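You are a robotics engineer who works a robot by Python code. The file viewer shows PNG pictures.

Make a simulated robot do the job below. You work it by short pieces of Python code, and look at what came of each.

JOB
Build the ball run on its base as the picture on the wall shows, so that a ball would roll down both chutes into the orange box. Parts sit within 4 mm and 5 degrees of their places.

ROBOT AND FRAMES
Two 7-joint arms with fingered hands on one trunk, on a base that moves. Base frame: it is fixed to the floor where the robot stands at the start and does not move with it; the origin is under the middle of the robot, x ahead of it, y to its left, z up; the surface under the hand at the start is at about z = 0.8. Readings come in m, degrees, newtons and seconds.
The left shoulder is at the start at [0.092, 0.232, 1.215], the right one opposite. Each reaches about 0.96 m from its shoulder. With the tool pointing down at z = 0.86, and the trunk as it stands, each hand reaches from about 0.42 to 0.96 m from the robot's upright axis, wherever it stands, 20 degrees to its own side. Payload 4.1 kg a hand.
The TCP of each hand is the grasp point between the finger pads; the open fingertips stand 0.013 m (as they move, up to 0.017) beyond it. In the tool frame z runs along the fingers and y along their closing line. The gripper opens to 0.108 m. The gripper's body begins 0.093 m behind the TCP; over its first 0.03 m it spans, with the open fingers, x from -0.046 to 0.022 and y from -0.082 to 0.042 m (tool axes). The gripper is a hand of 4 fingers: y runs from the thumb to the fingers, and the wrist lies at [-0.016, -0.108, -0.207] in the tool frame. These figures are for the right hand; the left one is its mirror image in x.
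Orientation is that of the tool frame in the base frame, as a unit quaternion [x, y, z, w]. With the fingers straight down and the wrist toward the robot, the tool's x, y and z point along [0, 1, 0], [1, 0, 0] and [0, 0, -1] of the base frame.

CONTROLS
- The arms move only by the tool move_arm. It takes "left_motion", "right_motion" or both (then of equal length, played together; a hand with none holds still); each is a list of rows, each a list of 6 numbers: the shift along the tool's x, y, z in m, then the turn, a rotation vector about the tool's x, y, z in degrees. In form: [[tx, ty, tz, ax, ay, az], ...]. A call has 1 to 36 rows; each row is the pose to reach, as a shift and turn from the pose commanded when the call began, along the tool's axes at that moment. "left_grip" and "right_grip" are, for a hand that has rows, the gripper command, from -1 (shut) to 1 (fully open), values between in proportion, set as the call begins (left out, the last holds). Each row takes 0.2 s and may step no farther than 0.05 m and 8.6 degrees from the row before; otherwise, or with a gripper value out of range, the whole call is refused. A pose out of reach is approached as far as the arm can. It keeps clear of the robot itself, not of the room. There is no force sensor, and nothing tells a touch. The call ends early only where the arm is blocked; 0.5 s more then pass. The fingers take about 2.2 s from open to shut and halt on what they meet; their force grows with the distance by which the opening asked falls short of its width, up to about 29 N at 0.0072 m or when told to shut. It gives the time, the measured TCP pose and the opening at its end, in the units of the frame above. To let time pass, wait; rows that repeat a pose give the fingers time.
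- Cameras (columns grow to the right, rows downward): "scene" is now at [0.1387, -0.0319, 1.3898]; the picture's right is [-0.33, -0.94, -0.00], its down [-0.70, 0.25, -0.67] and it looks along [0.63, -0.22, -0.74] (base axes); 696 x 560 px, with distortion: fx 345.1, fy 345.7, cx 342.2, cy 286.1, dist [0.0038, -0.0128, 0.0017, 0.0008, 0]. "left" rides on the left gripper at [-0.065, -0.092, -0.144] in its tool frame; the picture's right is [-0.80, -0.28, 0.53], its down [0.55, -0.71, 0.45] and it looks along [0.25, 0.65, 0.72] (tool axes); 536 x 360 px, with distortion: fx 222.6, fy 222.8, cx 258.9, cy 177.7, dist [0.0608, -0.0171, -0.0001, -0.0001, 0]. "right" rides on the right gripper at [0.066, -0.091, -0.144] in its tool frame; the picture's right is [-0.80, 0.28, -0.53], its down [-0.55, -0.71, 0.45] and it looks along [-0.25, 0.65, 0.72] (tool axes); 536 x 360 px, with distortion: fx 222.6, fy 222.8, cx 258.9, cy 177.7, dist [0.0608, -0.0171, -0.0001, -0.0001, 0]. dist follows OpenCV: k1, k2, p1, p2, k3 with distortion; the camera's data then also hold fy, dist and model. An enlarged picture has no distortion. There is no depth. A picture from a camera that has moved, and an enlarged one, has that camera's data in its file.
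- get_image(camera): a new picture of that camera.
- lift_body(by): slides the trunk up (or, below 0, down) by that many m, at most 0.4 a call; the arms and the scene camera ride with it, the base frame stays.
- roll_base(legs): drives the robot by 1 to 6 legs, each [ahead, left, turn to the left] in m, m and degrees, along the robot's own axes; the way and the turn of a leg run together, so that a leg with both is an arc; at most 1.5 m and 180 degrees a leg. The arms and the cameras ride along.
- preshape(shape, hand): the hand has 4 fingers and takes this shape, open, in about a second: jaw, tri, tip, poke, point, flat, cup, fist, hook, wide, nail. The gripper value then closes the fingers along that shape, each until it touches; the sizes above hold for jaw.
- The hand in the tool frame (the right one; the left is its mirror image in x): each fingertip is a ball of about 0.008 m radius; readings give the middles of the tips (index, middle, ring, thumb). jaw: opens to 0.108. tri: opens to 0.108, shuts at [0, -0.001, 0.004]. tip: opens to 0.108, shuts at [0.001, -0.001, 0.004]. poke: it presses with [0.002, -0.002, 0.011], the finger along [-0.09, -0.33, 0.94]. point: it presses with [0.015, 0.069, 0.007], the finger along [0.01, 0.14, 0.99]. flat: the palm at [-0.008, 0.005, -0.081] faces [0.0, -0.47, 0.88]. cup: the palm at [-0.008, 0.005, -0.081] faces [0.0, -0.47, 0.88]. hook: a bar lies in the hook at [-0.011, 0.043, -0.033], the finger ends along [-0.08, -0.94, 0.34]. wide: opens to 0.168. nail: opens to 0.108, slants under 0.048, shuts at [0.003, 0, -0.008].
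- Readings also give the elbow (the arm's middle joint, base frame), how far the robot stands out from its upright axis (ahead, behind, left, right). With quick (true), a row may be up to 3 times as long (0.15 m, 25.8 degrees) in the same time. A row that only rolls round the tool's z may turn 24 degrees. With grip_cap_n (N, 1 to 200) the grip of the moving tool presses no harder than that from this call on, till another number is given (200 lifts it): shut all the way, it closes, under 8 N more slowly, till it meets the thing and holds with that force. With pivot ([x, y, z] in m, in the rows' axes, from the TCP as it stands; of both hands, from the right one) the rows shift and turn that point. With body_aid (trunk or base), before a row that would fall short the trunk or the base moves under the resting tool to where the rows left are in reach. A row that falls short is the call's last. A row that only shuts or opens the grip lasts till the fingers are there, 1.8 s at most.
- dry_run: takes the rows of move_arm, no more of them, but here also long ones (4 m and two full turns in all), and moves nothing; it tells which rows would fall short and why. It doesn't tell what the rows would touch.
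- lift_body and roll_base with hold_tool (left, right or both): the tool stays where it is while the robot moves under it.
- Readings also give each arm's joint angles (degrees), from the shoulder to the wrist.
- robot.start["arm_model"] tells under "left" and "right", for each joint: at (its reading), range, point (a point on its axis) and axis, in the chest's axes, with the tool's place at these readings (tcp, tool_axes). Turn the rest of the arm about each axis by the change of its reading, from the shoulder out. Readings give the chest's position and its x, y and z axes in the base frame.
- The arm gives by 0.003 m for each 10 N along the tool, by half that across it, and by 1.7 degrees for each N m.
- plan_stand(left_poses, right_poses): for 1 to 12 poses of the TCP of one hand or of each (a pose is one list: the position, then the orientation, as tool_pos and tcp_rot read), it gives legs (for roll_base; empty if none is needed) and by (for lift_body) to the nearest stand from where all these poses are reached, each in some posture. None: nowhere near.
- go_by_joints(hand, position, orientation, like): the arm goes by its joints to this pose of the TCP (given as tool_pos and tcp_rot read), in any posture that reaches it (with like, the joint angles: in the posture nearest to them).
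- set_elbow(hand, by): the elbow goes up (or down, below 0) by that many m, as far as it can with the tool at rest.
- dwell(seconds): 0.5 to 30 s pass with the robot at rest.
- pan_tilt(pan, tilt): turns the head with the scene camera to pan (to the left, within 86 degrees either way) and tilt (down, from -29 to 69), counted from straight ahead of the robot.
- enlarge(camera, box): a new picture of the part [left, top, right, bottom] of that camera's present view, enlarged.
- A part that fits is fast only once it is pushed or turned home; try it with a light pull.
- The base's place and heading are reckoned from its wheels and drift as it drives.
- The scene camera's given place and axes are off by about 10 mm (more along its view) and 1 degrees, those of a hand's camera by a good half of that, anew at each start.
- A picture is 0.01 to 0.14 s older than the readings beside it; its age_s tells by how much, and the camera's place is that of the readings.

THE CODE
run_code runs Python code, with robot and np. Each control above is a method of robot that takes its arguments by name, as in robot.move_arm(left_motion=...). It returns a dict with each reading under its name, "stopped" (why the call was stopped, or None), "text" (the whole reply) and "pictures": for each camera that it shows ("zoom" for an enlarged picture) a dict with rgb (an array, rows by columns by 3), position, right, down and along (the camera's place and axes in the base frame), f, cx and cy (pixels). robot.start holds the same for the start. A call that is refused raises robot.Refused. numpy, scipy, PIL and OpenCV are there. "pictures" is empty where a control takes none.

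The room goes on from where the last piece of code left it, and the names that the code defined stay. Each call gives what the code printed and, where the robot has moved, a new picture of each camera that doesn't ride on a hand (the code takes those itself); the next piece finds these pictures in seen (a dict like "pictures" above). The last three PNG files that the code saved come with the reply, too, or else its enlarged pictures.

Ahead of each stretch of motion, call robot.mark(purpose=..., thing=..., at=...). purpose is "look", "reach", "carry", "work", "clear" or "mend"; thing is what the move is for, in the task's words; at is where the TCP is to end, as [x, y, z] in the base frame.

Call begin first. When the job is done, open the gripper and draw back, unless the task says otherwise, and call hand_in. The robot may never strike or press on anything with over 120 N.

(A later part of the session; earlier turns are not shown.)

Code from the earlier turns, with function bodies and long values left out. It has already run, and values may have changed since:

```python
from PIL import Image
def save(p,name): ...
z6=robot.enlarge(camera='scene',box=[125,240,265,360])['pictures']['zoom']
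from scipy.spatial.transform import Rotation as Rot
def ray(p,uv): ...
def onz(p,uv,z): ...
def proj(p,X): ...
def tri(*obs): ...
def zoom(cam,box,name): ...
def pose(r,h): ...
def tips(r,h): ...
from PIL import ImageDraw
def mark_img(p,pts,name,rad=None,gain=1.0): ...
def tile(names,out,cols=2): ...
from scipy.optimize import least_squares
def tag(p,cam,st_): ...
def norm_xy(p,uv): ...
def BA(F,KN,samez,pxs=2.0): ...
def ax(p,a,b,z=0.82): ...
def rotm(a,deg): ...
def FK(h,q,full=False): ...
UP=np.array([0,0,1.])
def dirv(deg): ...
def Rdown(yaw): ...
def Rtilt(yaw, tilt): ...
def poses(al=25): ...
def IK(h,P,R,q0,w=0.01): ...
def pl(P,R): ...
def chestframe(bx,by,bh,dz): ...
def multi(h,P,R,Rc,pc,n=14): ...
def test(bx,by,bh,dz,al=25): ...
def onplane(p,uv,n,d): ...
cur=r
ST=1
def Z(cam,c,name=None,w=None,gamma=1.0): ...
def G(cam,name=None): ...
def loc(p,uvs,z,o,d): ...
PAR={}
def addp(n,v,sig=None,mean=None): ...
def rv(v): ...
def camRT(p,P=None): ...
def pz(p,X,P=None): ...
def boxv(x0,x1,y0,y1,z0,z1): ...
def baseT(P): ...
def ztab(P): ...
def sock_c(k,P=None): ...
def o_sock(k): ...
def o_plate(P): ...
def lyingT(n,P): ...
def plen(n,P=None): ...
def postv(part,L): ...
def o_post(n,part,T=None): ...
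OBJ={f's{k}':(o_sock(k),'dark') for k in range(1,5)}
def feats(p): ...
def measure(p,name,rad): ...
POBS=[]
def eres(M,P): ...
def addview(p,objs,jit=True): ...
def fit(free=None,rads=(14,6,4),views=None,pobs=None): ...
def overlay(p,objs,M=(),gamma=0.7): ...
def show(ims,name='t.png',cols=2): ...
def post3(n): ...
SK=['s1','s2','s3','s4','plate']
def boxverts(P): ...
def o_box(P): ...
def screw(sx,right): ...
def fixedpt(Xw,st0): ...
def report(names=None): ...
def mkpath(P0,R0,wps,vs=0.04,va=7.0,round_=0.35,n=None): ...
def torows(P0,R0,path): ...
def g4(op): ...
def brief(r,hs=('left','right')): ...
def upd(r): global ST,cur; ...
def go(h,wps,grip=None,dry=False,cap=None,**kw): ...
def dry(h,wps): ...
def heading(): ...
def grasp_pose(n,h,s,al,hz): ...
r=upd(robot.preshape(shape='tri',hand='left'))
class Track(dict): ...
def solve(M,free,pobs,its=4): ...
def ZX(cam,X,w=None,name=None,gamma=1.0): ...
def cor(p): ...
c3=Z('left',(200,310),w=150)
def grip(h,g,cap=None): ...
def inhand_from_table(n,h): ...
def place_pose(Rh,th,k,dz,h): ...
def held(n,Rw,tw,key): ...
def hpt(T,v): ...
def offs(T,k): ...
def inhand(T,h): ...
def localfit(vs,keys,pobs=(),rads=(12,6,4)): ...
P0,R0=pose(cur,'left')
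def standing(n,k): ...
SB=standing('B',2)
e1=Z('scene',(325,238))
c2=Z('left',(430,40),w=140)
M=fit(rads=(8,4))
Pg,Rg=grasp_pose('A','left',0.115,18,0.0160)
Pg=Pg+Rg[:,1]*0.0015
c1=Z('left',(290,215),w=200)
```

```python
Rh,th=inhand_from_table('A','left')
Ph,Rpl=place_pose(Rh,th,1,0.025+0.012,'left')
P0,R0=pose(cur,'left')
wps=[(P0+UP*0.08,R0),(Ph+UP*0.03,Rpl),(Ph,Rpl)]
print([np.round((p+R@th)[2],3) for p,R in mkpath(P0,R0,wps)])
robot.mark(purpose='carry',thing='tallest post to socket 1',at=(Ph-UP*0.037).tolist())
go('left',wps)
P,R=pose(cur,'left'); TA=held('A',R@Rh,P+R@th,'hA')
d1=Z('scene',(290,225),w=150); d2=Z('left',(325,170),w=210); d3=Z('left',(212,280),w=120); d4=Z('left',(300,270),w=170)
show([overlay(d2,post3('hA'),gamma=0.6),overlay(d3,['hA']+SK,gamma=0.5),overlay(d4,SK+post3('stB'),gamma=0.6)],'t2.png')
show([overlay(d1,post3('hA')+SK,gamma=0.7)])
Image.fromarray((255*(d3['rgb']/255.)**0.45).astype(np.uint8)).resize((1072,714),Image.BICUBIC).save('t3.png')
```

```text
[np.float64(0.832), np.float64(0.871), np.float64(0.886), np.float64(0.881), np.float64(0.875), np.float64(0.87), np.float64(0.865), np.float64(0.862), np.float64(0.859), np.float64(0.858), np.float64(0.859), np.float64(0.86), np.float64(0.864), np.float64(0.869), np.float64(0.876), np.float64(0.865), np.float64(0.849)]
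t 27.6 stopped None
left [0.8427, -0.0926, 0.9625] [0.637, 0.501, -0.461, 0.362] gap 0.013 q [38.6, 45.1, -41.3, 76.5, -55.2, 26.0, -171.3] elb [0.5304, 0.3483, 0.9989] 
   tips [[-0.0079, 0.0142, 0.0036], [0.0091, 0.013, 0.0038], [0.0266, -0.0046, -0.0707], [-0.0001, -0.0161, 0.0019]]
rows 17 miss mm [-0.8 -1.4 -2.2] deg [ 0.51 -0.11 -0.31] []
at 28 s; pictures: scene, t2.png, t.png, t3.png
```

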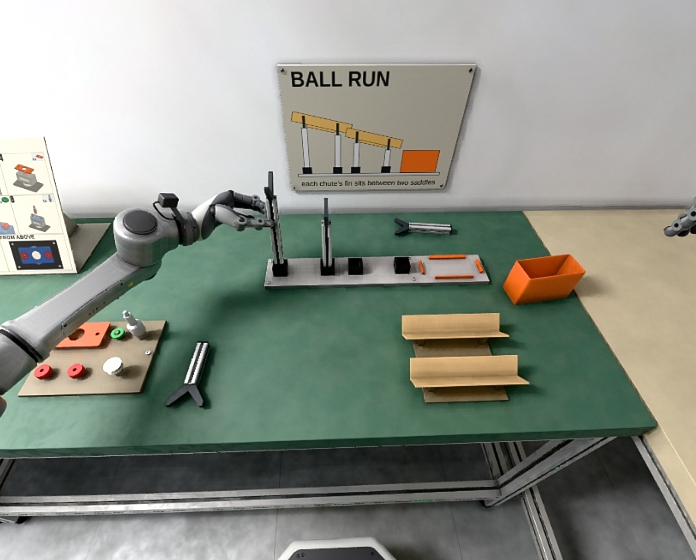

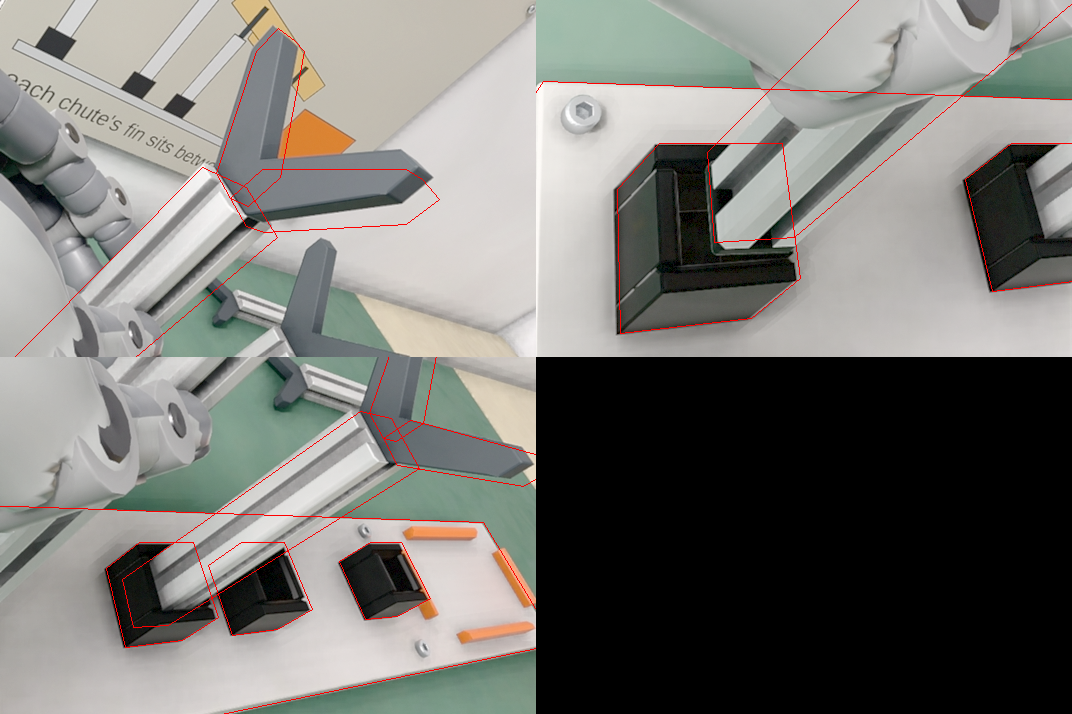

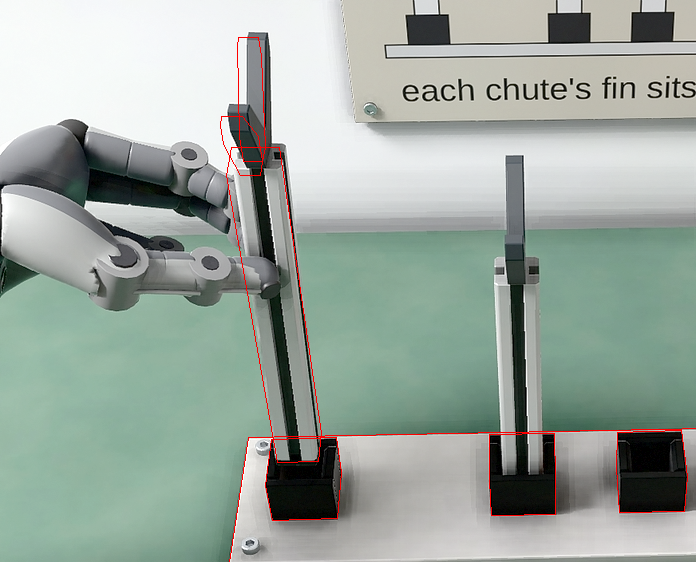

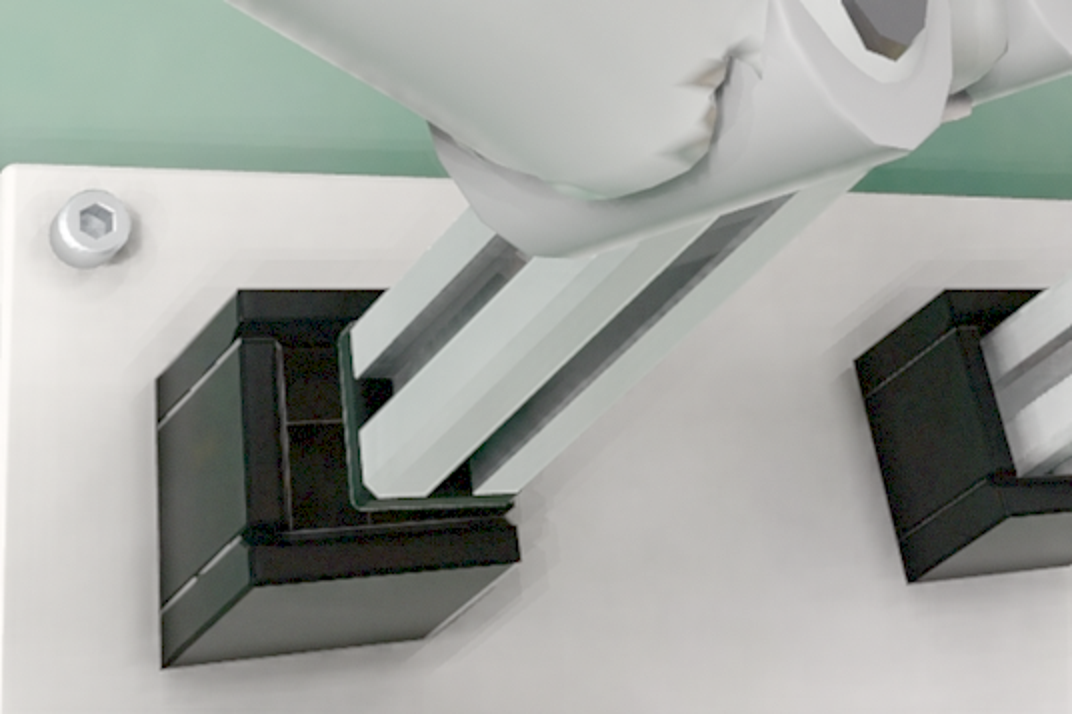

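```python
LA=plen('A')
for v in [(.004,0,LA+.012),(-.004,.032,LA+.038),(.004,-.032,LA+.038)]: print(pz(d2,hpt(TA,v)(PAR)))
po=[(d3,np.array(uv),hpt(TA,v),0.0003) for uv,v in [((176,255),(.01,.01,0)),((168.5,168),(.01,-.01,0)),((256,253),(-.01,.01,0))]]
po+=[(d2,np.array(uv),hpt(TA,v),0.0003) for uv,v in [((260,160),(.004,0,LA+.012)),((433,177),(-.004,.032,LA+.038)),((274,26),(.004,-.032,LA+.038))]]
po+=[(d1,np.array((248,33.)),hpt(TA,(.004,-.032,LA+.038)),0.0003)]
solve([],['hA'],po); offs(TA,1)
POBS+=po[:3]+[(d3,np.array((48.5,110)),screw(1,0),0.0001)]
d5=Z('left',(365,225),w=110)
addview(d1,['s1','s2','s3','plate','hA+','hA-','stB+','stB-']); addview(d2,['hA+','hA-']); addview(d3,['s1','s2','plate']); addview(d4,['s2','s4','plate']); addview(d5,['stB+','stB-'])
M=fit(rads=(10,5,4)); report(['cal_left','cal_scene','base']); offs(TA,1); offs(SB,2); print(PAR[f'j_left{ST}'])
show([overlay(d2,post3('hA'),M,gamma=0.6),overlay(d3,['hA']+SK,M,gamma=0.5),overlay(d4,SK+post3('stB'),M,gamma=0.6),overlay(d5,post3('stB'),M,gamma=0.6)],'t2.png')
```

```text
[[262.6917 169.2236]]
[[439.9729 199.1126]]
[[278.3975  28.3824]]
foot (away,left,up) mm [-4.1  0.8 35.3] lean away/left deg [ 2.55 -1.54] twist -1.69
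edges 528 pts 4992 median px 0.33
cal_left [-0.0023  0.0043  0.0012 -0.0087 -0.0105 -0.0007] +- [0.0004 0.0004 0.0005 0.0007 0.0009 0.0008]
cal_scene [ 0.003  -0.0091 -0.001  -0.0171  0.0107 -0.003 ] +- [0.0008 0.0006 0.0006 0.0009 0.0011 0.0008]
base [ 0.8399 -0.0957 -0.2367  0.812 ] +- [0.0006 0.0004 0.0008 0.0004]
foot (away,left,up) mm [-4.1 -0.1 35.7] lean away/left deg [ 2.61 -1.41] twist -1.24
foot (away,left,up) mm [0.1 1.7 0.5] lean away/left deg [ 0.01 -0.62] twist -0.43
[ 0.0004  0.0001  0.0002  0.      0.0005 -0.0005]
at 28 s; pictures: t2.png
```

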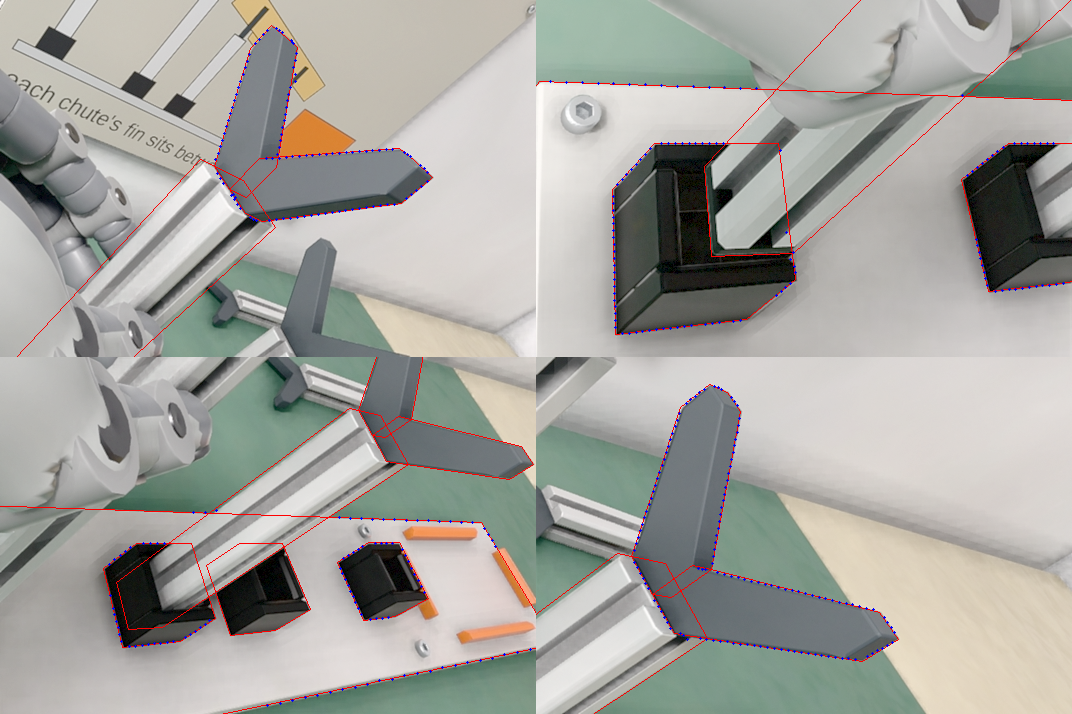

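```python
Rh,th=inhand(TA,'left')
dry('left',[place_pose(Rh,th,1,d,'left') for d in (0.029,0.015,-0.002)])
go('left',[place_pose(Rh,th,1,0.029,'left')],vs=0.008,va=1.5)
P,R=pose(cur,'left'); offs(lambda _:(R@Rh,P+R@th),1)
```

```text
every row is in reach
left fingertips at the last pose, as now bent (base frame): [[0.853, -0.098, 0.933], [0.855, -0.092, 0.917], [0.854, -0.014, 0.92], [0.826, -0.087, 0.925]]
t 29.7 stopped None
left [0.8423, -0.0886, 0.9571] [0.633, 0.495, -0.453, 0.387] gap 0.0133 q [33.7, 39.9, -31.9, 75.8, -63.0, 28.9, -171.8] elb [0.5093, 0.3329, 0.9635] 
   tips [[-0.0073, 0.0127, 0.0039], [0.0091, 0.013, 0.0038], [0.0266, -0.0046, -0.0707], [-0.0001, -0.0161, 0.0019]]
rows 4 miss mm [0.1 0.8 1.3] deg [0.11 0.18 0.17] []
foot (away,left,up) mm [-0.5  0.9 30.3] lean away/left deg [ 0.2  -0.07] twist 0.17
at 30 s; pictures: scene
```

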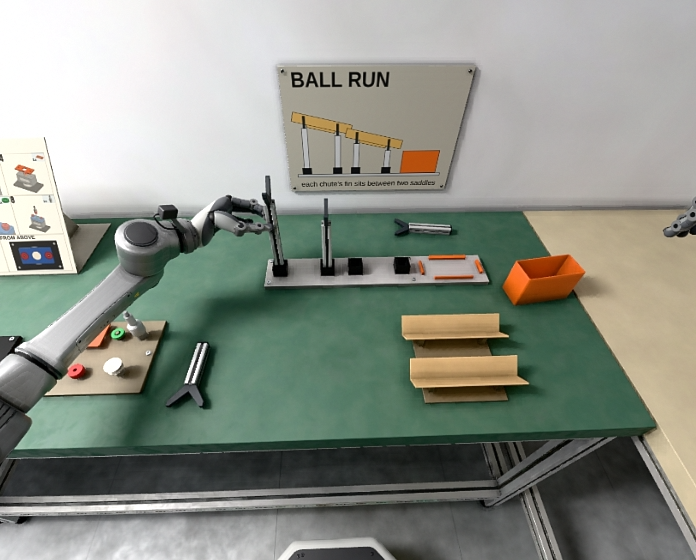

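```python
base_g=onz(cor(z6),(122,265),0.812); top_g,e=tri((cor(z6),(45,148)),(cor(c3),(-40,135)));print('gear foot',base_g)
o,d=ray(cor(z6),(45,148)); s=np.dot(base_g[:2]-o[:2],d[:2])/np.dot(d[:2],d[:2]); top_g=o+s*d; print('gear top',top_g)
def chest(r): return np.array(r['chest axes']).T,np.array(r['chest position'])
def joints_world(h,q,r=None):
    Rc,pc=chest(r or cur); p,Rt,pts,axs=FK(h,q,True); return pts@Rc.T+pc,Rc@p+pc
Rc,pc=chest(cur); q=np.array(cur['left_joint angles'])
print(joints_world('left',q))
Pt,Rt_=place_pose(Rh,th,1,-0.002,'left')
def f(qq):
    p,Rt=FK('left',qq); return np.r_[Rc.T@(Pt-pc)-p,0.3*Rot.from_matrix(Rc.T@Rt_@Rt.T).as_rotvec(),1e-5*(qq-q),0.01*(qq[6]+172)]
q2=least_squares(f,q).x; print(q2); J,_=joints_world('left',q2); print(J)
def segd(a,b,x):
    t=np.clip((x-a)@(b-a)/((b-a)@(b-a)),0,1); return np.linalg.norm(a+t*(b-a)-x)
print('forearm axis to gear top',segd(J[4],J[5],top_g),segd(J[5],J[6],top_g))
```

```text
gear foot [0.7333 0.2    0.812 ]
gear top [0.7333 0.2    0.8909]
(array([[0.216 , 0.1142, 1.1915],
       [0.2447, 0.1819, 1.1949],
       [0.318 , 0.2345, 1.1237],
       [0.5097, 0.3343, 0.9622],
       [0.6089, 0.291 , 0.9408],
       [0.7741, 0.1358, 0.9979],
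       [0.7981, 0.0876, 0.9867]]), array([ 0.8388, -0.0858,  0.9586]))
[  28.4888   21.2731   -4.6128   69.8439  -89.3789   48.3885 -172.0093]
[[0.216  0.1142 1.1915]
 [0.2431 0.1826 1.1939]
 [0.3051 0.2062 1.1   ]
 [0.4749 0.2482 0.8946]
 [0.5815 0.2251 0.8783]
 [0.7778 0.1322 0.9647]
 [0.8017 0.0839 0.9534]]
forearm axis to gear top 0.06025587997118423 0.10958798529721893
at 30 s; pictures: none, as the robot has not moved
```

```python
def selfmotion(h,P,R,q0,zs):
    Rc,pc=chest(cur); q=np.array(q0,float); out=[]
    for z in zs:
        def f(qq):
            p,Rt,pts,_=FK(h,qq,True); return np.r_[Rc.T@(P-pc)-p,0.3*Rot.from_matrix(Rc.T@R@Rt.T).as_rotvec(),0.3*((Rc@pts[3]+pc)[2]-z),1e-6*(qq-q)]
        s=least_squares(f,q); q=s.x; print(round(z,2),np.round(q),round(np.abs(s.fun).max(),4),np.round(joints_world(h,q)[0][3],2))
P,R=pose(cur,'left')
selfmotion('left',P,R,cur['left_joint angles'],np.arange(0.96,1.25,0.04)); print()
selfmotion('left',Pt,Rt_,cur['left_joint angles'],np.arange(0.96,1.25,0.04))
```

```text
0.96 [  34.   39.  -31.   75.  -64.   30. -171.] 0.0 [0.51 0.33 0.96]
1.0 [  39.   46.  -47.   78.  -41.   19. -185.] 0.0 [0.53 0.35 1.  ]
1.04 [  44.   52.  -62.   86.   -1.   10. -216.] 0.0 [0.54 0.37 1.04]
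1.08 [  49.   56.  -65.   98.   71.   -0. -283.] 0.0016 [0.55 0.38 1.08]
1.12 [  57.   59.  -72.   98.  108.    3. -313.] 0.0 [0.57 0.38 1.12]
1.16 [  67.   60.  -88.   99.  100.   14. -300.] 0.0 [0.58 0.37 1.16]
1.2 [  76.   59. -103.   99.  101.   23. -295.] 0.0 [0.6  0.34 1.2 ]
1.24 [  86.   55. -119.   98.  104.   34. -290.] 0.0 [0.61 0.31 1.24]

0.96 [  34.   40.  -38.   73.  -51.   26. -184.] 0.0 [0.51 0.33 0.96]
1.0 [  39.   47.  -55.   78.  -19.   15. -205.] 0.0 [0.53 0.35 1.  ]
1.04 [  45.   52.  -66.   89.   30.    7. -248.] 0.0 [0.54 0.37 1.04]
1.08 [  52.   55.  -71.   95.   80.    5. -292.] 0.0 [0.56 0.37 1.08]
1.12 [  60.   57.  -83.   96.   91.   12. -296.] 0.0 [0.58 0.36 1.12]
1.16 [  69.   57.  -97.   96.   95.   21. -294.] 0.0 [0.59 0.35 1.16]
1.2 [  79.   55. -113.   95.  100.   32. -291.] 0.0 [0.61 0.32 1.2 ]
1.24 [  89.   49. -131.   95.  106.   44. -287.] 0.0 [0.62 0.27 1.24]
at 30 s; pictures: none, as the robot has not moved
```

```python
f1=Z('scene',(110,290),w=220)
J,_=joints_world('left',np.array(cur['left_joint angles']))
im=overlay(f1,[],gamma=0.8); d=ImageDraw.Draw(im)
Rcam,tc=camRT(f1)
for t in np.linspace(0,1,6):
    Xk=J[4]+(J[5]-J[4])*t; u,v=pz(f1,Xk)[0]; rr=0.04*f1['f']/((Xk-tc)@Rcam)[2]; d.ellipse([u-rr,v-rr,u+rr,v+rr],outline=(255,0,0))
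u,v=pz(f1,top_g)[0]; d.ellipse([u-3,v-3,u+3,v+3],outline=(0,0,255))
im.save('t.png')
Rc,pc=chest(cur); q=np.array(cur['left_joint angles'])
corr=pose(cur,'left')[0]-joints_world('left',q)[1]
print('now',segd(J[4],J[5],top_g))
for dxyz in ([0,0,0.03],[0,0,0],[0,0,-0.031],[0,0,-0.06],[0,0,-0.1],[0,0,-0.15]):
    pc2=pc+np.array(dxyz)
    def f(qq):
        p,Rt=FK('left',qq); return np.r_[Rc.T@(Pt-corr-pc2)-p,0.3*Rot.from_matrix(Rc.T@Rt_@Rt.T).as_rotvec(),1e-6*(qq-q),0.01*(qq[6]+171.8)]
    s=least_squares(f,q); J2=FK('left',s.x,True)[2]@Rc.T+pc2
    print(dxyz,np.round(s.x),round(np.abs(s.fun).max(),4),'elbow',np.round(J2[3],3),'clear',round(segd(J2[4],J2[5],top_g),4))
```

```text
now 0.08781353246439871
[0, 0, 0.03] [  27.   21.   -6.   70.  -90.   47. -172.] 0.0073 elbow [0.464 0.252 0.917] clear 0.0753
[0, 0, 0] [  28.   25.  -10.   71.  -84.   45. -172.] 0.0 elbow [0.477 0.268 0.902] clear 0.0594
[0, 0, -0.031] [  34.   39.  -31.   75.  -64.   29. -172.] 0.0 elbow [0.509 0.332 0.929] clear 0.0575
[0, 0, -0.06] [  38.   46.  -40.   79.  -55.   23. -172.] 0.0 elbow [0.526 0.355 0.939] clear 0.0588
[0, 0, -0.1] [  44.   53.  -49.   83.  -46.   18. -172.] 0.0 elbow [0.543 0.374 0.947] clear 0.0608
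[0, 0, -0.15] [  52.   59.  -57.   88.  -37.   14. -172.] 0.0 elbow [0.556 0.388 0.951] clear 0.0627
at 30 s; pictures: t.png
```

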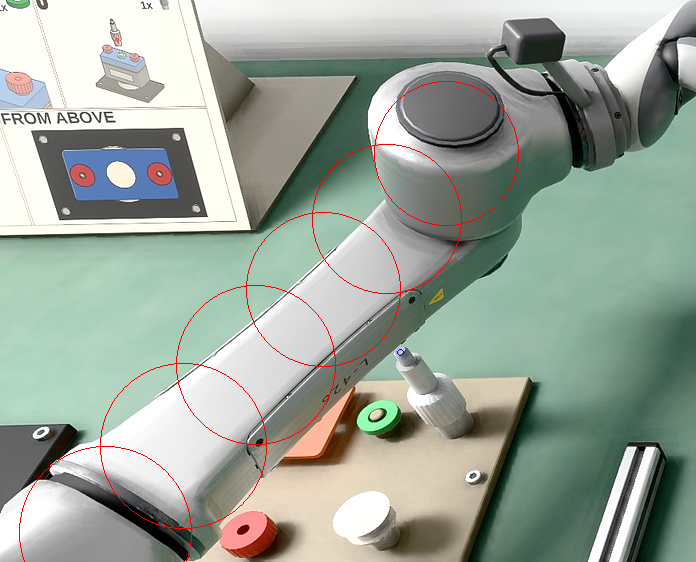

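```python
P,R=pose(cur,'left')
qB,ep,er,_=IK('left',Rc.T@(P-corr-pc),Rc.T@R,[80,52,-110,73,-122,-27,-64]); print(qB,ep,er)
# trace the whole self-motion of the high-elbow family
def trace(h,P,R,q0,step,n):
    q=np.array(q0,float); prev=None; out=[]
    for k in range(n):
        for it in range(4):
            p,Rt,pts,axs=FK(h,q,True); Jm=np.vstack([np.cross(axs,p-pts).T,0.3*axs.T])
            q=q+np.degrees(np.linalg.pinv(Jm)@np.r_[Rc.T@(P-pc)-p,0.3*Rot.from_matrix(Rc.T@R@Rt.T).as_rotvec()])
        nv=np.linalg.svd(Jm)[2][-1]
        if prev is None: nv=nv*np.sign(nv[0])*np.sign(step)
        elif nv@prev<0: nv=-nv
        prev=nv; out.append(q.copy()); q=q+nv*abs(step)
    return out
for qq in trace('left',P-corr,R,qB,-10,22): print(np.round(qq),np.round(joints_world('left',qq)[0][3],3))
_,_,pts,axs=FK('left',q,True); a6=Rc@axs[5]; print('J6 axis',a6)
for s in (-0.08,-0.06,-0.04,0,0.04,0.06,0.08): print(s,pz(f1,J[5]+corr+a6*s))
```

```text
[  79.3788   57.0086 -105.2283   77.0483 -120.3356  -27.1439  -66.7444] 9.353928726249392e-05 0.0380073151069866
[  79.   57. -105.   77. -120.  -27.  -67.] [0.605 0.328 1.211]
[  77.   58. -100.   78. -127.  -24.  -63.] [0.601 0.337 1.2  ]
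[  74.   58.  -94.   79. -133.  -22.  -59.] [0.598 0.344 1.19 ]
[  71.   59.  -89.   80. -139.  -19.  -55.] [0.594 0.35  1.18 ]
[  69.   59.  -85.   81. -146.  -17.  -50.] [0.591 0.355 1.172]
[  67.   59.  -81.   82. -153.  -15.  -45.] [0.588 0.36  1.164]
[  66.   59.  -78.   83. -160.  -13.  -39.] [0.585 0.363 1.157]
[  64.   59.  -75.   85. -167.  -12.  -33.] [0.582 0.366 1.151]
[  63.   59.  -73.   86. -174.  -10.  -27.] [0.58  0.369 1.146]
[  61.   59.  -71.   88. -181.   -9.  -21.] [0.577 0.371 1.141]
[  60.   59.  -69.   90. -189.   -8.  -14.] [0.575 0.373 1.137]
[  59.   59.  -68.   91. -196.   -6.   -8.] [0.574 0.375 1.133]
[  59.   59.  -67.   92. -203.   -5.   -1.] [0.572 0.376 1.129]
[  58.   59.  -67.   94. -210.   -4.    6.] [0.57  0.378 1.126]
[  57.   59.  -67.   95. -217.   -3.   12.] [0.569 0.379 1.124]
[  57.   59.  -67.   96. -224.   -2.   19.] [0.568 0.38  1.122]
[  57.   59.  -68.   97. -231.   -1.   26.] [0.567 0.38  1.12 ]
[  57.   59.  -68.   98. -238.    0.   33.] [0.567 0.381 1.12 ]
[  57.   59.  -70.   99. -245.    2.   40.] [0.567 0.381 1.121]
[  58.   60.  -73.   99. -251.    4.   47.] [0.569 0.38  1.126]
[  60.   60.  -77.  100. -256.    7.   52.] [0.572 0.378 1.135]
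[  64.   60.  -83.  100. -258.   11.   57.] [0.578 0.374 1.151]
J6 axis [ 0.2291  0.3266 -0.9171]
-0.08 [[444.007   54.6356]]
-0.06 [[446.6417  80.588 ]]
-0.04 [[449.1331 105.1283]]
0 [[453.7301 150.4098]]
0.04 [[457.876  191.2473]]
0.06 [[459.8   210.199]]
0.08 [[461.634  228.2643]]
at 30 s; pictures: none, as the robot has not moved
```

```python
def swing(qa,qb,h='left',n=11):
    for t in np.linspace(0,1,n):
        qq=qa+(qb-qa)*t; p,Rt=FK(h,qq); p=Rc@p+pc+corr; Rt=Rc@Rt
        foot=p+Rt@th; top=foot+Rt@Rh[:,2]*0.204
        Rb,_=baseT(PAR); print(round(t,1),'tcp',np.round(Rb.T@(p-sock_c(1)),3),'foot',np.round(Rb.T@(foot-sock_c(1)),3),'top',np.round(Rb.T@(top-sock_c(1)),3))
def ik7(P,R,q0,j7):
    def f(qq):
        p,Rt=FK('left',qq); return np.r_[Rc.T@(P-corr-pc)-p,0.3*Rot.from_matrix(Rc.T@R@Rt.T).as_rotvec(),1e-6*(qq-q0),0.01*(qq[6]-j7)]
    s=least_squares(f,np.array(q0,float)); return s.x,np.abs(s.fun).max()
Pa,Ra=place_pose(Rh,th,1,0.07,'left')
qa,e=ik7(Pa,Ra,q,-171); print(np.round(qa),e)
for j7 in (-67,-80):
    qb,e=ik7(Pa,Ra,qB,j7); print(np.round(qb),e,joints_world('left',qb)[0][3]); swing(qa,qb)
```

```text
[  40.   48.  -42.   80.  -53.   22. -171.] 1.0345264041599798e-05
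[  87.   58. -112.   80. -115.  -29.  -67.] 7.636860520477838e-06 [0.6045 0.3242 1.252 ]
0.0 tcp [0.001 0.007 0.185] foot [0.   0.   0.07] top [0.    0.    0.274]
0.1 tcp [ 0.01  -0.014  0.175] foot [ 0.005 -0.016  0.06 ] top [ 0.013 -0.025  0.263]
0.2 tcp [ 0.018 -0.029  0.167] foot [ 0.012 -0.028  0.052] top [ 0.023 -0.042  0.255]
0.3 tcp [ 0.025 -0.038  0.163] foot [ 0.019 -0.035  0.048] top [ 0.03  -0.053  0.251]
0.4 tcp [ 0.03  -0.043  0.161] foot [ 0.026 -0.04   0.046] top [ 0.034 -0.058  0.249]
0.5 tcp [ 0.033 -0.044  0.162] foot [ 0.032 -0.041  0.048] top [ 0.034 -0.058  0.251]
0.6 tcp [ 0.032 -0.041  0.166] foot [ 0.034 -0.04   0.051] top [ 0.032 -0.054  0.254]
0.7 tcp [ 0.029 -0.035  0.17 ] foot [ 0.033 -0.036  0.055] top [ 0.026 -0.046  0.259]
0.8 tcp [ 0.023 -0.025  0.175] foot [ 0.028 -0.029  0.06 ] top [ 0.019 -0.035  0.264]
0.9 tcp [ 0.013 -0.012  0.18 ] foot [ 0.017 -0.017  0.065] top [ 0.01  -0.019  0.269]
1.0 tcp [0.001 0.007 0.185] foot [0.   0.   0.07] top [0.    0.    0.274]
[  98.   52. -137.   81.  -90.  -43.  -80.] 0.00923947588784608 [0.6142 0.2748 1.2957]
0.0 tcp [0.001 0.007 0.185] foot [0.   0.   0.07] top [0.    0.    0.274]
0.1 tcp [ 0.008 -0.029  0.172] foot [ 0.002 -0.032  0.057] top [ 0.011 -0.039  0.261]
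0.2 tcp [ 0.012 -0.056  0.161] foot [ 0.004 -0.056  0.046] top [ 0.018 -0.068  0.249]
0.3 tcp [ 0.015 -0.074  0.151] foot [ 0.006 -0.072  0.037] top [ 0.021 -0.088  0.239]
0.4 tcp [ 0.016 -0.084  0.145] foot [ 0.009 -0.081  0.03 ] top [ 0.022 -0.098  0.233]
0.5 tcp [ 0.017 -0.086  0.141] foot [ 0.012 -0.083  0.027] top [ 0.02 -0.1   0.23]
0.6 tcp [ 0.016 -0.081  0.142] foot [ 0.014 -0.079  0.027] top [ 0.017 -0.094  0.23 ]
0.7 tcp [ 0.013 -0.069  0.146] foot [ 0.015 -0.068  0.031] top [ 0.012 -0.081  0.235]
0.8 tcp [ 0.009 -0.05   0.155] foot [ 0.013 -0.052  0.04 ] top [ 0.007 -0.061  0.243]
0.9 tcp [ 0.003 -0.026  0.167] foot [ 0.007 -0.03   0.052] top [-0.    -0.035  0.256]
1.0 tcp [-0.005  0.003  0.183] foot [-0.003 -0.003  0.069] top [-0.008 -0.004  0.272]
at 30 s; pictures: none, as the robot has not moved
```

```python
Rb,_=baseT(PAR); LEFT=Rb[:,1]; AWAY=Rb[:,0]
Pa,Ra=place_pose(Rh,th,1,0.085,'left'); Pa=Pa+LEFT*0.035
Pb,Rb_=place_pose(Rh,th,1,0.06,'left'); Pb=Pb+LEFT*0.004
robot.mark(purpose='mend',thing='tallest post: raise the elbow clear of the neighbouring kit',at=Pb.tolist())
P0,R0=pose(cur,'left')
go('left',[(P0+UP*0.03,Ra),(Pa,Ra)],vs=0.03)
qa=np.array(cur['left_joint angles']); qb,e=ik7(Pb,Rb_,qB,-66); print(np.round(qb),e); swing(qa,qb,n=7)
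```

```text
t 31.0 stopped None
left [0.8517, -0.0557, 1.0102] [0.633, 0.49, -0.456, 0.389] gap 0.0132 q [35.6, 45.6, -30.0, 78.3, -61.6, 32.0, -167.3] elb [0.5174, 0.3611, 0.9957] 
   tips [[-0.0101, 0.0129, 0.0046], [0.0093, 0.0135, 0.0042], [0.0266, -0.0046, -0.0707], [0.0001, -0.0173, 0.0016]]
rows 4 miss mm [ 1.3 -0.3 -1.6] deg [-0.46  0.06 -0.22] []
[  85.   58. -110.   79. -118.  -28.  -66.] 5.167728989050346e-06
0.0 tcp [0.001 0.042 0.199] foot [0.001 0.035 0.085] top [-0.     0.036  0.289]
0.2 tcp [ 0.022 -0.002  0.182] foot [ 0.015 -0.002  0.068] top [ 0.027 -0.014  0.271]
0.3 tcp [ 0.036 -0.028  0.171] foot [ 0.029 -0.025  0.057] top [ 0.042 -0.042  0.26 ]
0.5 tcp [ 0.042 -0.038  0.168] foot [ 0.04  -0.035  0.053] top [ 0.044 -0.052  0.256]
0.7 tcp [ 0.038 -0.035  0.169] foot [ 0.042 -0.035  0.054] top [ 0.036 -0.047  0.258]
0.8 tcp [ 0.024 -0.02   0.172] foot [ 0.03  -0.023  0.057] top [ 0.02  -0.029  0.261]
1.0 tcp [0.001 0.011 0.175] foot [0.    0.004 0.06 ] top [0.    0.004 0.264]
at 31 s; pictures: scene
```

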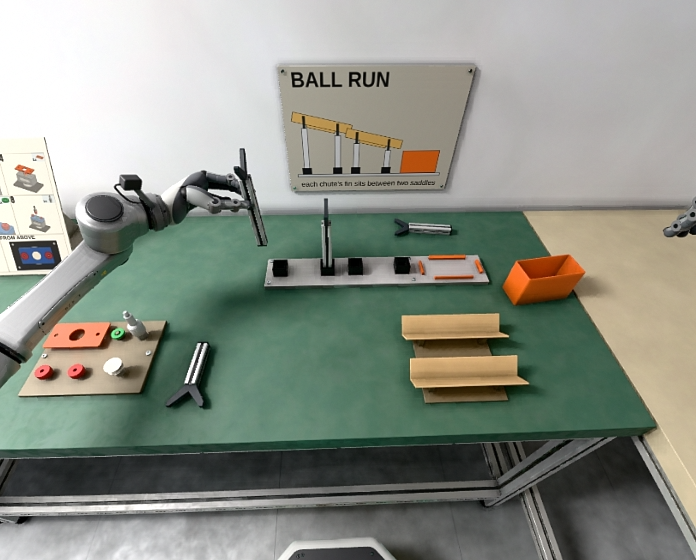

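```python
r=upd(robot.go_by_joints(hand='left',position=Pb.tolist(),orientation=Rot.from_matrix(Rb_).as_quat().tolist(),like=qb.tolist())); brief(r,['left'])
if r['stopped'] is None and r['left_elbow'][2]>1.15:
    robot.mark(purpose='carry',thing='tallest post to socket 1',at=place_pose(Rh,th,1,0,'left')[0].tolist())
    go('left',[place_pose(Rh,th,1,0.031,'left')],vs=0.015)
P,R=pose(cur,'left'); TA=held('A',R@Rh,P+R@th,'hA2'); offs(TA,1)
d1=Z('scene',(290,225),w=150); d2=Z('left',(325,170),w=210); d3=Z('left',(212,280),w=120)
show([overlay(d2,post3('hA2'),gamma=0.6),overlay(d3,['hA2']+SK,gamma=0.5)],'t2.png')
show([overlay(d1,post3('hA2')+SK,gamma=0.7)])
```

```text
Traceback (most recent call last):
  File "code43", line 1, in <module>
    r=upd(robot.go_by_joints(hand='left',position=Pb.tolist(),orientation=Rot.from_matrix(Rb_).as_quat().tolist(),like=qb.tolist())); brief(r,['left'])
          ~~~~~~~~~~~~~~~~~~^^^^^^^^^^^^^^^^^^^^^^^^^^^^^^^^^^^^^^^^^^^^^^^^^^^^^^^^^^^^^^^^^^^^^^^^^^^^^^^^^^^^^^^^^^^^^^^^^^^^^^^
Refused: it found no way there; nothing moved
at 31 s; pictures: scene
```

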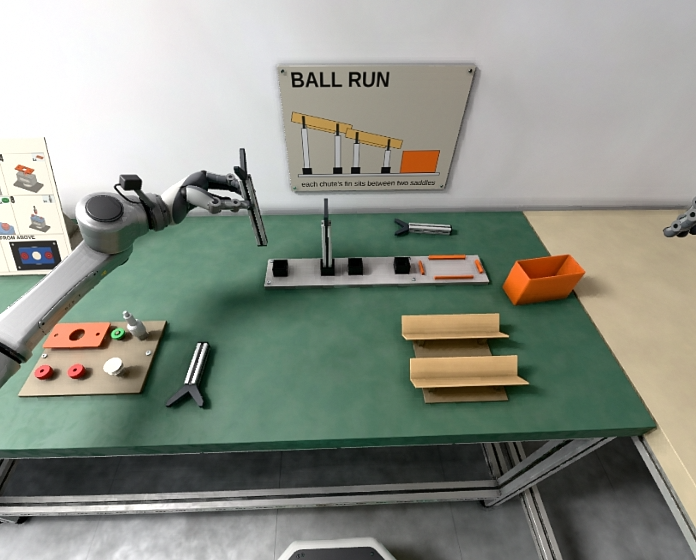

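```python
def gbj(h,P,R,like):
    try:
        r=upd(robot.go_by_joints(hand=h,position=[float(v) for v in P],orientation=Rot.from_matrix(R).as_quat().tolist(),like=[float(v) for v in like])); brief(r,[h]); return True
    except robot.Refused as ex:
        print('refused',ex); return False
Pb,Rb_=place_pose(Rh,th,1,0.085,'left'); Pb=Pb+LEFT*0.035
qb,e=ik7(Pb,Rb_,qB,-60); print(np.round(qb),e); swing(qa,qb,n=7)
ok=gbj('left',Pb,Rb_,qb)
```

```text
[  88.   62. -112.   80. -122.  -30.  -60.] 8.669097918481413e-06
0.0 tcp [0.001 0.042 0.199] foot [0.001 0.035 0.085] top [-0.     0.036  0.289]
0.2 tcp [0.024 0.    0.186] foot [0.017 0.001 0.071] top [ 0.029 -0.012  0.274]
0.3 tcp [ 0.04  -0.021  0.179] foot [ 0.035 -0.017  0.064] top [ 0.044 -0.036  0.267]
0.5 tcp [ 0.047 -0.026  0.18 ] foot [ 0.048 -0.022  0.065] top [ 0.047 -0.041  0.268]
0.7 tcp [ 0.043 -0.018  0.187] foot [ 0.05  -0.017  0.072] top [ 0.039 -0.03   0.275]
0.8 tcp [0.027 0.004 0.194] foot [0.035 0.001 0.079] top [ 0.022 -0.005  0.283]
1.0 tcp [0.001 0.042 0.2  ] foot [0.    0.035 0.085] top [0.    0.035 0.289]
refused it found no way there; nothing moved
at 31 s; pictures: scene
```

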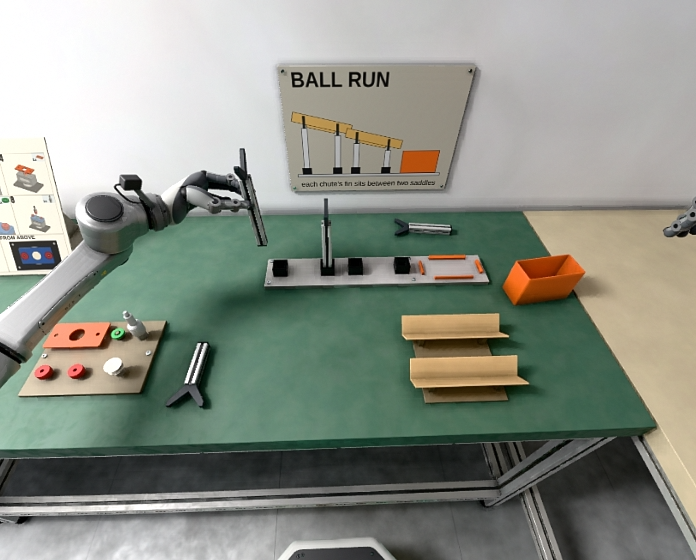

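```python
Rc,pc=chest(cur); q=np.array(cur['left_joint angles']); corr=pose(cur,'left')[0]-joints_world('left',q)[1]
def follow(q0,path,h='left',j=None):
    q=np.array(q0,float)
    for P,R in path:
        for it in range(5):
            p,Rt,pts,axs=FK(h,q,True); Jm=np.vstack([np.cross(axs,p-pts).T,0.3*axs.T])
            e=np.r_[Rc.T@(P-corr-pc)-p,0.3*Rot.from_matrix(Rc.T@R@Rt.T).as_rotvec()]
            q=q+np.degrees(Jm.T@np.linalg.solve(Jm@Jm.T+1e-5*np.eye(6),e))
    return q
P0,R0=pose(cur,'left')
for dl,da,dz,tilt in ((0,0,0,0),(0.04,0,0,0),(0.08,0,0,0),(0,0,0,15),(0,0,0,30),(0,-0.06,0,0),(-0.08,0,0,0)):
    P1=P0+LEFT*dl+AWAY*da+UP*dz; R1=R0@rotm([0,1,0],tilt)
    q1=follow(q,mkpath(P0,R0,[(P1,R1)],n=10)); print('---',dl,da,dz,tilt)
    for qq in trace('left',P1-corr,R1,q1,8,30)[::4]: print(np.round(qq),np.round(joints_world('left',qq)[0][3],2))
```

```text
--- 0 0 0 0
[  36.   46.  -30.   78.  -62.   32. -167.] [0.52 0.36 0.99]
[  40.   53.  -45.   81.  -40.   22. -179.] [0.53 0.39 1.03]
[  45.   57.  -57.   86.  -18.   16. -196.] [0.54 0.4  1.07]
[  48.   60.  -64.   91.    5.   11. -216.] [0.54 0.4  1.09]
[  52.   62.  -69.   96.   28.    8. -236.] [0.55 0.41 1.11]
[  55.   64.  -72.   99.   51.    7. -257.] [0.55 0.41 1.13]
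[  61.   66.  -78.  102.   75.    8. -277.] [0.56 0.41 1.16]
[  75.   67.  -97.  102.   89.   18. -284.] [0.57 0.39 1.22]
--- 0.04 0 0 0
[  34.   47.  -27.   76.  -58.   37. -171.] [0.51 0.37 0.99]
[  38.   55.  -42.   79.  -37.   27. -183.] [0.52 0.4  1.04]
[  43.   60.  -55.   84.  -15.   21. -199.] [0.53 0.41 1.07]
[  48.   64.  -65.   89.    8.   17. -217.] [0.53 0.42 1.1 ]
[  53.   66.  -73.   94.   31.   15. -237.] [0.54 0.42 1.13]
[  61.   69.  -82.   97.   53.   15. -255.] [0.55 0.42 1.16]
[  73.   69.  -98.   99.   73.   21. -269.] [0.56 0.4  1.21]
[  88.   66. -120.   99.   85.   33. -274.] [0.58 0.37 1.27]
--- 0.08 0 0 0
[  33.   48.  -24.   73.  -55.   41. -175.] [0.5  0.38 1.  ]
[  37.   56.  -40.   76.  -34.   32. -187.] [0.51 0.41 1.04]
[  42.   62.  -54.   81.  -12.   26. -201.] [0.52 0.43 1.08]
[  48.   67.  -66.   86.   10.   22. -219.] [0.53 0.43 1.11]
[  55.   70.  -78.   91.   32.   21. -236.] [0.53 0.43 1.15]
[  66.   71.  -92.   94.   53.   24. -252.] [0.55 0.43 1.19]
[  80.   70. -111.   96.   70.   31. -263.] [0.56 0.4  1.24]
[  93.   65. -133.   96.   83.   42. -267.] [0.58 0.36 1.29]
--- 0 0 0 15
[  45.   55.  -42.   82.  -74.   31. -153.] [0.54 0.39 1.07]
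[  53.   61.  -60.   84.  -56.   20. -162.] [0.55 0.4  1.12]
[  59.   65.  -73.   87.  -34.   12. -178.] [0.56 0.4  1.15]
[  63.   66.  -81.   92.  -12.    7. -198.] [0.56 0.4  1.17]
[  65.   67.  -84.   97.   11.    2. -219.] [0.56 0.4  1.18]
[  65.   67.  -83.  101.   33.   -2. -241.] [0.56 0.4  1.18]
[  62.   67.  -75.  104.   54.   -8. -263.] [0.56 0.41 1.17]
[  53.   63.  -58.  105.   66.  -19. -281.] [0.55 0.41 1.12]
--- 0 0 0 30
[  57.   60.  -52.   85.  -90.   35. -137.] [0.57 0.39 1.13]
[  69.   65.  -74.   86.  -77.   23. -140.] [0.57 0.39 1.2 ]
[  80.   67.  -93.   87.  -59.   13. -150.] [0.58 0.38 1.24]
[  86.   67. -105.   90.  -37.    6. -168.] [0.58 0.37 1.26]
[  88.   67. -110.   94.  -15.    1. -189.] [0.58 0.37 1.27]
[  87.   67. -109.   99.    7.   -3. -211.] [0.58 0.37 1.27]
[  84.   68. -104.  103.   28.   -9. -233.] [0.57 0.38 1.26]
[  77.   68.  -91.  106.   45.  -16. -254.] [0.57 0.39 1.23]
--- 0 -0.06 0 0
[  29.   52.  -30.   91.  -64.   27. -161.] [0.48 0.41 1.  ]
[  34.   59.  -44.   94.  -43.   17. -175.] [0.5  0.43 1.04]
[  38.   63.  -53.   98.  -21.   10. -194.] [0.5  0.44 1.06]
[  40.   65.  -58.  103.    1.    6. -215.] [0.51 0.44 1.08]
[  41.   66.  -59.  108.   24.    2. -237.] [0.51 0.44 1.09]
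[  40.   66.  -56.  111.   46.   -2. -258.] [0.51 0.44 1.09]
[  36.   63.  -47.  113.   66.  -10. -279.] [0.5  0.44 1.07]
[  28.   54.  -29.  113.   74.  -25. -293.] [0.48 0.42 1.  ]
--- -0.08 0 0 0
[  41.   43.  -38.   81.  -69.   24. -157.] [0.54 0.33 1.  ]
[  46.   49.  -53.   83.  -47.   14. -170.] [0.55 0.35 1.04]
[  49.   52.  -61.   87.  -25.    7. -189.] [0.56 0.36 1.06]
[  51.   53.  -65.   92.   -2.    3. -210.] [0.56 0.36 1.07]
[  51.   53.  -64.   97.   20.   -2. -232.] [0.56 0.36 1.07]
[  49.   53.  -59.  100.   41.   -7. -254.] [0.56 0.36 1.06]
[  43.   48.  -47.  102.   58.  -17. -276.] [0.55 0.35 1.03]
[  36.   38.  -30.  103.   64.  -32. -292.] [0.52 0.32 0.97]
at 31 s; pictures: none, as the robot has not moved
```

```python
for dl,da,dz,yaw,tilt in ((0,0,0,-10,0),(0,0,0,-20,0),(0,0,0,-30,0),(-0.035,0,0,-15,0),(-0.035,0,-0.03,-20,0),(0,0,0,15,0)):
    P1=P0+LEFT*dl+AWAY*da+UP*dz; R1=rotm(UP,yaw)@R0@rotm([0,1,0],tilt)
    q1=follow(q,mkpath(P0,R0,[(P1,R1)],n=10)); print('---',dl,da,dz,yaw,tilt)
    for qq in trace('left',P1-corr,R1,q1,8,26)[::3]: print(np.round(qq),np.round(joints_world('left',qq)[0][3],2))
```

```text
--- 0 0 0 -10 0
[  39.   42.  -28.   69.  -55.   46. -178.] [0.54 0.33 0.99]
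[  42.   48.  -42.   71.  -39.   39. -185.] [0.54 0.36 1.03]
[  47.   53.  -54.   74.  -23.   34. -194.] [0.55 0.37 1.06]
[  51.   57.  -65.   78.   -7.   30. -205.] [0.56 0.38 1.09]
[  57.   60.  -75.   82.    9.   27. -217.] [0.56 0.38 1.12]
[  63.   62.  -85.   85.   26.   27. -230.] [0.57 0.38 1.15]
[  70.   63.  -96.   88.   42.   28. -242.] [0.58 0.38 1.18]
[  79.   63. -108.   90.   56.   32. -252.] [0.59 0.36 1.22]
[  88.   60. -123.   91.   69.   39. -259.] [0.6  0.34 1.26]
--- 0 0 0 -20 0
[  45.   39.  -30.   57.  -51.   60. -186.] [0.56 0.31 1.01]
[  48.   45.  -44.   60.  -35.   54. -192.] [0.56 0.33 1.04]
[  52.   50.  -58.   63.  -19.   49. -199.] [0.57 0.34 1.07]
[  57.   54.  -72.   67.   -4.   46. -208.] [0.58 0.35 1.1 ]
[  64.   57.  -85.   70.   12.   44. -218.] [0.59 0.35 1.14]
[  71.   58.  -98.   74.   27.   44. -228.] [0.59 0.35 1.17]
[  80.   57. -112.   77.   41.   47. -237.] [0.6  0.33 1.21]
[  88.   55. -127.   78.   55.   52. -245.] [0.61 0.31 1.24]
[  95.   50. -142.   80.   68.   59. -250.] [0.62 0.27 1.28]
--- 0 0 0 -30 0
[  52.   36.  -32.   43.  -47.   75. -194.] [0.58 0.27 1.03]
[  54.   41.  -48.   46.  -32.   69. -198.] [0.59 0.29 1.05]
[  58.   45.  -64.   49.  -16.   65. -204.] [0.59 0.3  1.08]
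[  63.   49.  -79.   53.   -1.   62. -211.] [0.6  0.31 1.11]
[  70.   51.  -94.   57.   14.   61. -218.] [0.61 0.31 1.15]
[  77.   51. -110.   60.   29.   62. -226.] [0.62 0.3  1.18]
[  84.   49. -125.   63.   43.   65. -234.] [0.62 0.28 1.21]
[  91.   45. -141.   65.   57.   70. -240.] [0.63 0.25 1.24]
[  96.   39. -156.   66.   71.   78. -245.] [0.63 0.21 1.26]
--- -0.035 0 0 -15 0
[  43.   39.  -30.   65.  -55.   50. -180.] [0.55 0.31 1.  ]
[  46.   45.  -44.   68.  -39.   43. -187.] [0.56 0.33 1.03]
[  50.   50.  -57.   71.  -23.   37. -195.] [0.57 0.35 1.06]
[  55.   54.  -68.   75.   -7.   33. -206.] [0.57 0.35 1.09]
[  61.   56.  -79.   78.   10.   31. -217.] [0.58 0.36 1.12]
[  67.   58.  -90.   82.   26.   31. -229.] [0.59 0.36 1.16]
[  75.   59. -101.   85.   42.   32. -240.] [0.6  0.35 1.19]
[  83.   57. -114.   87.   57.   37. -250.] [0.61 0.33 1.23]
[  92.   54. -129.   88.   70.   44. -256.] [0.61 0.3  1.27]
--- -0.035 0 -0.03 -20 0
[  44.   36.  -31.   57.  -52.   57. -188.] [0.56 0.29 0.99]
[  47.   41.  -45.   59.  -36.   51. -194.] [0.56 0.31 1.02]
[  51.   46.  -59.   63.  -20.   46. -201.] [0.57 0.32 1.05]
[  56.   50.  -72.   66.   -4.   42. -210.] [0.58 0.33 1.08]
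[  62.   53.  -84.   70.   12.   40. -220.] [0.59 0.33 1.12]
[  69.   54.  -97.   74.   28.   41. -231.] [0.6  0.33 1.15]
[  77.   54. -110.   77.   43.   43. -240.] [0.61 0.32 1.19]
[  85.   51. -124.   78.   57.   48. -248.] [0.62 0.29 1.22]
[  92.   46. -139.   80.   71.   56. -254.] [0.63 0.25 1.25]
--- 0 0 0 15 0
[  51.   63.  -62.   90.  -85.   -2. -119.] [0.54 0.41 1.11]
[  59.   66.  -75.   90.  -86.   -8. -112.] [0.55 0.41 1.15]
[  71.   67.  -93.   90.  -82.  -17. -108.] [0.57 0.4  1.2 ]
[  83.   66. -111.   90.  -79.  -26. -103.] [0.58 0.37 1.25]
[  94.   61. -129.   90.  -74.  -35.  -98.] [0.59 0.34 1.29]
[ 103.   54. -145.   90.  -69.  -46.  -93.] [0.6  0.29 1.32]
[ 109.   45. -161.   90.  -62.  -56.  -86.] [0.61 0.23 1.35]
[ 113.   34. -175.   91.  -54.  -67.  -78.] [0.61 0.16 1.36]
[ 114.   22. -188.   92.  -46.  -77.  -69.] [0.6  0.08 1.35]
at 31 s; pictures: none, as the robot has not moved
```

```python
P0,R0=pose(cur,'left')
Pb,Rb_=place_pose(Rh,th,1,0.075,'left'); Pb=Pb+LEFT*0.01
go('left',[(Pb,rotm(UP,18)@Rb_)])
need=1.25-cur['left_elbow'][2]
q=np.array(cur['left_joint angles']); P1,R1=pose(cur,'left')
for qq in trace('left',P1-corr,R1,q,8,20)[::3]: print(np.round(qq),np.round(joints_world('left',qq)[0][3],2))
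```

```text
t 32.5 stopped None
left [0.8431, -0.0781, 1.0037] [0.548, 0.586, -0.385, 0.456] gap 0.0131 q [65.6, 64.2, -89.7, 95.2, -55.8, -21.6, -138.1] elb [0.5704, 0.3875, 1.1693] 
   tips [[-0.0107, 0.0124, 0.0037], [0.0076, 0.0132, 0.0036], [0.0266, -0.0046, -0.0707], [0.0008, -0.0158, 0.0025]]
rows 4 miss mm [-1.4  1.6  1.9] deg [-0.08 -0.22  0.26] []
[  66.   65.  -90.   96.  -55.  -22. -139.] [0.57 0.39 1.17]
[  77.   64. -105.   95.  -60.  -28. -126.] [0.58 0.37 1.22]
[  89.   61. -122.   95.  -60.  -35. -116.] [0.6  0.34 1.26]
[  99.   55. -138.   95.  -59.  -44. -107.] [0.61 0.3  1.3 ]
[ 107.   47. -154.   95.  -55.  -53.  -97.] [0.61 0.24 1.34]
[ 112.   36. -168.   95.  -49.  -63.  -87.] [0.61 0.17 1.36]
[ 115.   24. -181.   96.  -42.  -73.  -77.] [0.6  0.09 1.36]
at 33 s; pictures: scene
```

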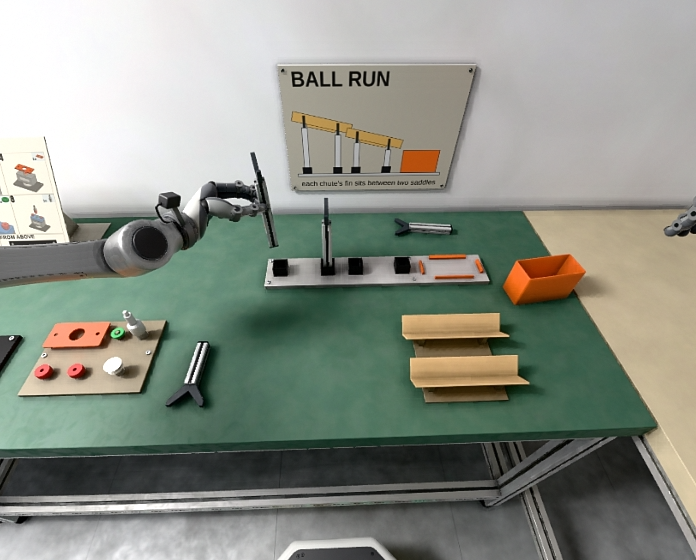

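```python
tgt=place_pose(Rh,th,1,0.032,'left')
print('min-norm from here',np.round(follow(q,mkpath(P1,R1,[tgt],n=20))))
r=upd(robot.set_elbow(hand='left',by=0.08)); brief(r,['left'])
robot.mark(purpose='carry',thing='tallest post to socket 1',at=place_pose(Rh,th,1,0,'left')[0].tolist())
go('left',[place_pose(Rh,th,1,0.05,'left'),tgt],vs=0.02)
P,R=pose(cur,'left'); TA=held('A',R@Rh,P+R@th,'hA2'); offs(TA,1)
d1=Z('scene',(290,225),w=150); d2=Z('left',(325,170),w=210); d3=Z('left',(212,280),w=120)
show([overlay(d2,post3('hA2'),gamma=0.6),overlay(d3,['hA2']+SK,gamma=0.5)],'t2.png')
show([overlay(d1,post3('hA2')+SK,gamma=0.7)])
```

```text
min-norm from here [  78.   58. -102.   78. -124.  -25.  -65.]
t 33.8 stopped None
left [0.8428, -0.0803, 1.0032] [0.549, 0.587, -0.384, 0.455] gap 0.0131 q [84.5, 61.9, -116.5, 94.3, -60.8, -32.9, -118.9] elb [0.5932, 0.3484, 1.2458] 
   tips [[-0.0107, 0.0124, 0.0037], [0.0076, 0.0132, 0.0036], [0.0266, -0.0046, -0.0707], [0.0008, -0.0158, 0.0025]]
t 35.3 stopped None
left [0.8414, -0.0885, 0.9598] [0.635, 0.493, -0.452, 0.386] gap 0.0125 q [85.6, 54.2, -118.2, 75.4, -109.0, -34.7, -71.5] elb [0.612, 0.3024, 1.2359] 
   tips [[-0.0107, 0.0124, 0.0037], [0.0076, 0.0132, 0.0036], [0.0266, -0.0046, -0.0707], [0.0008, -0.0158, 0.0025]]
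rows 5 miss mm [-0.8  0.9  1. ] deg [ 0.23 -0.03 -0.1 ] []
foot (away,left,up) mm [-1.   1.2 33. ] lean away/left deg [ 0.03 -0.23] twist -0.1
at 35 s; pictures: scene, t2.png, t.png
```

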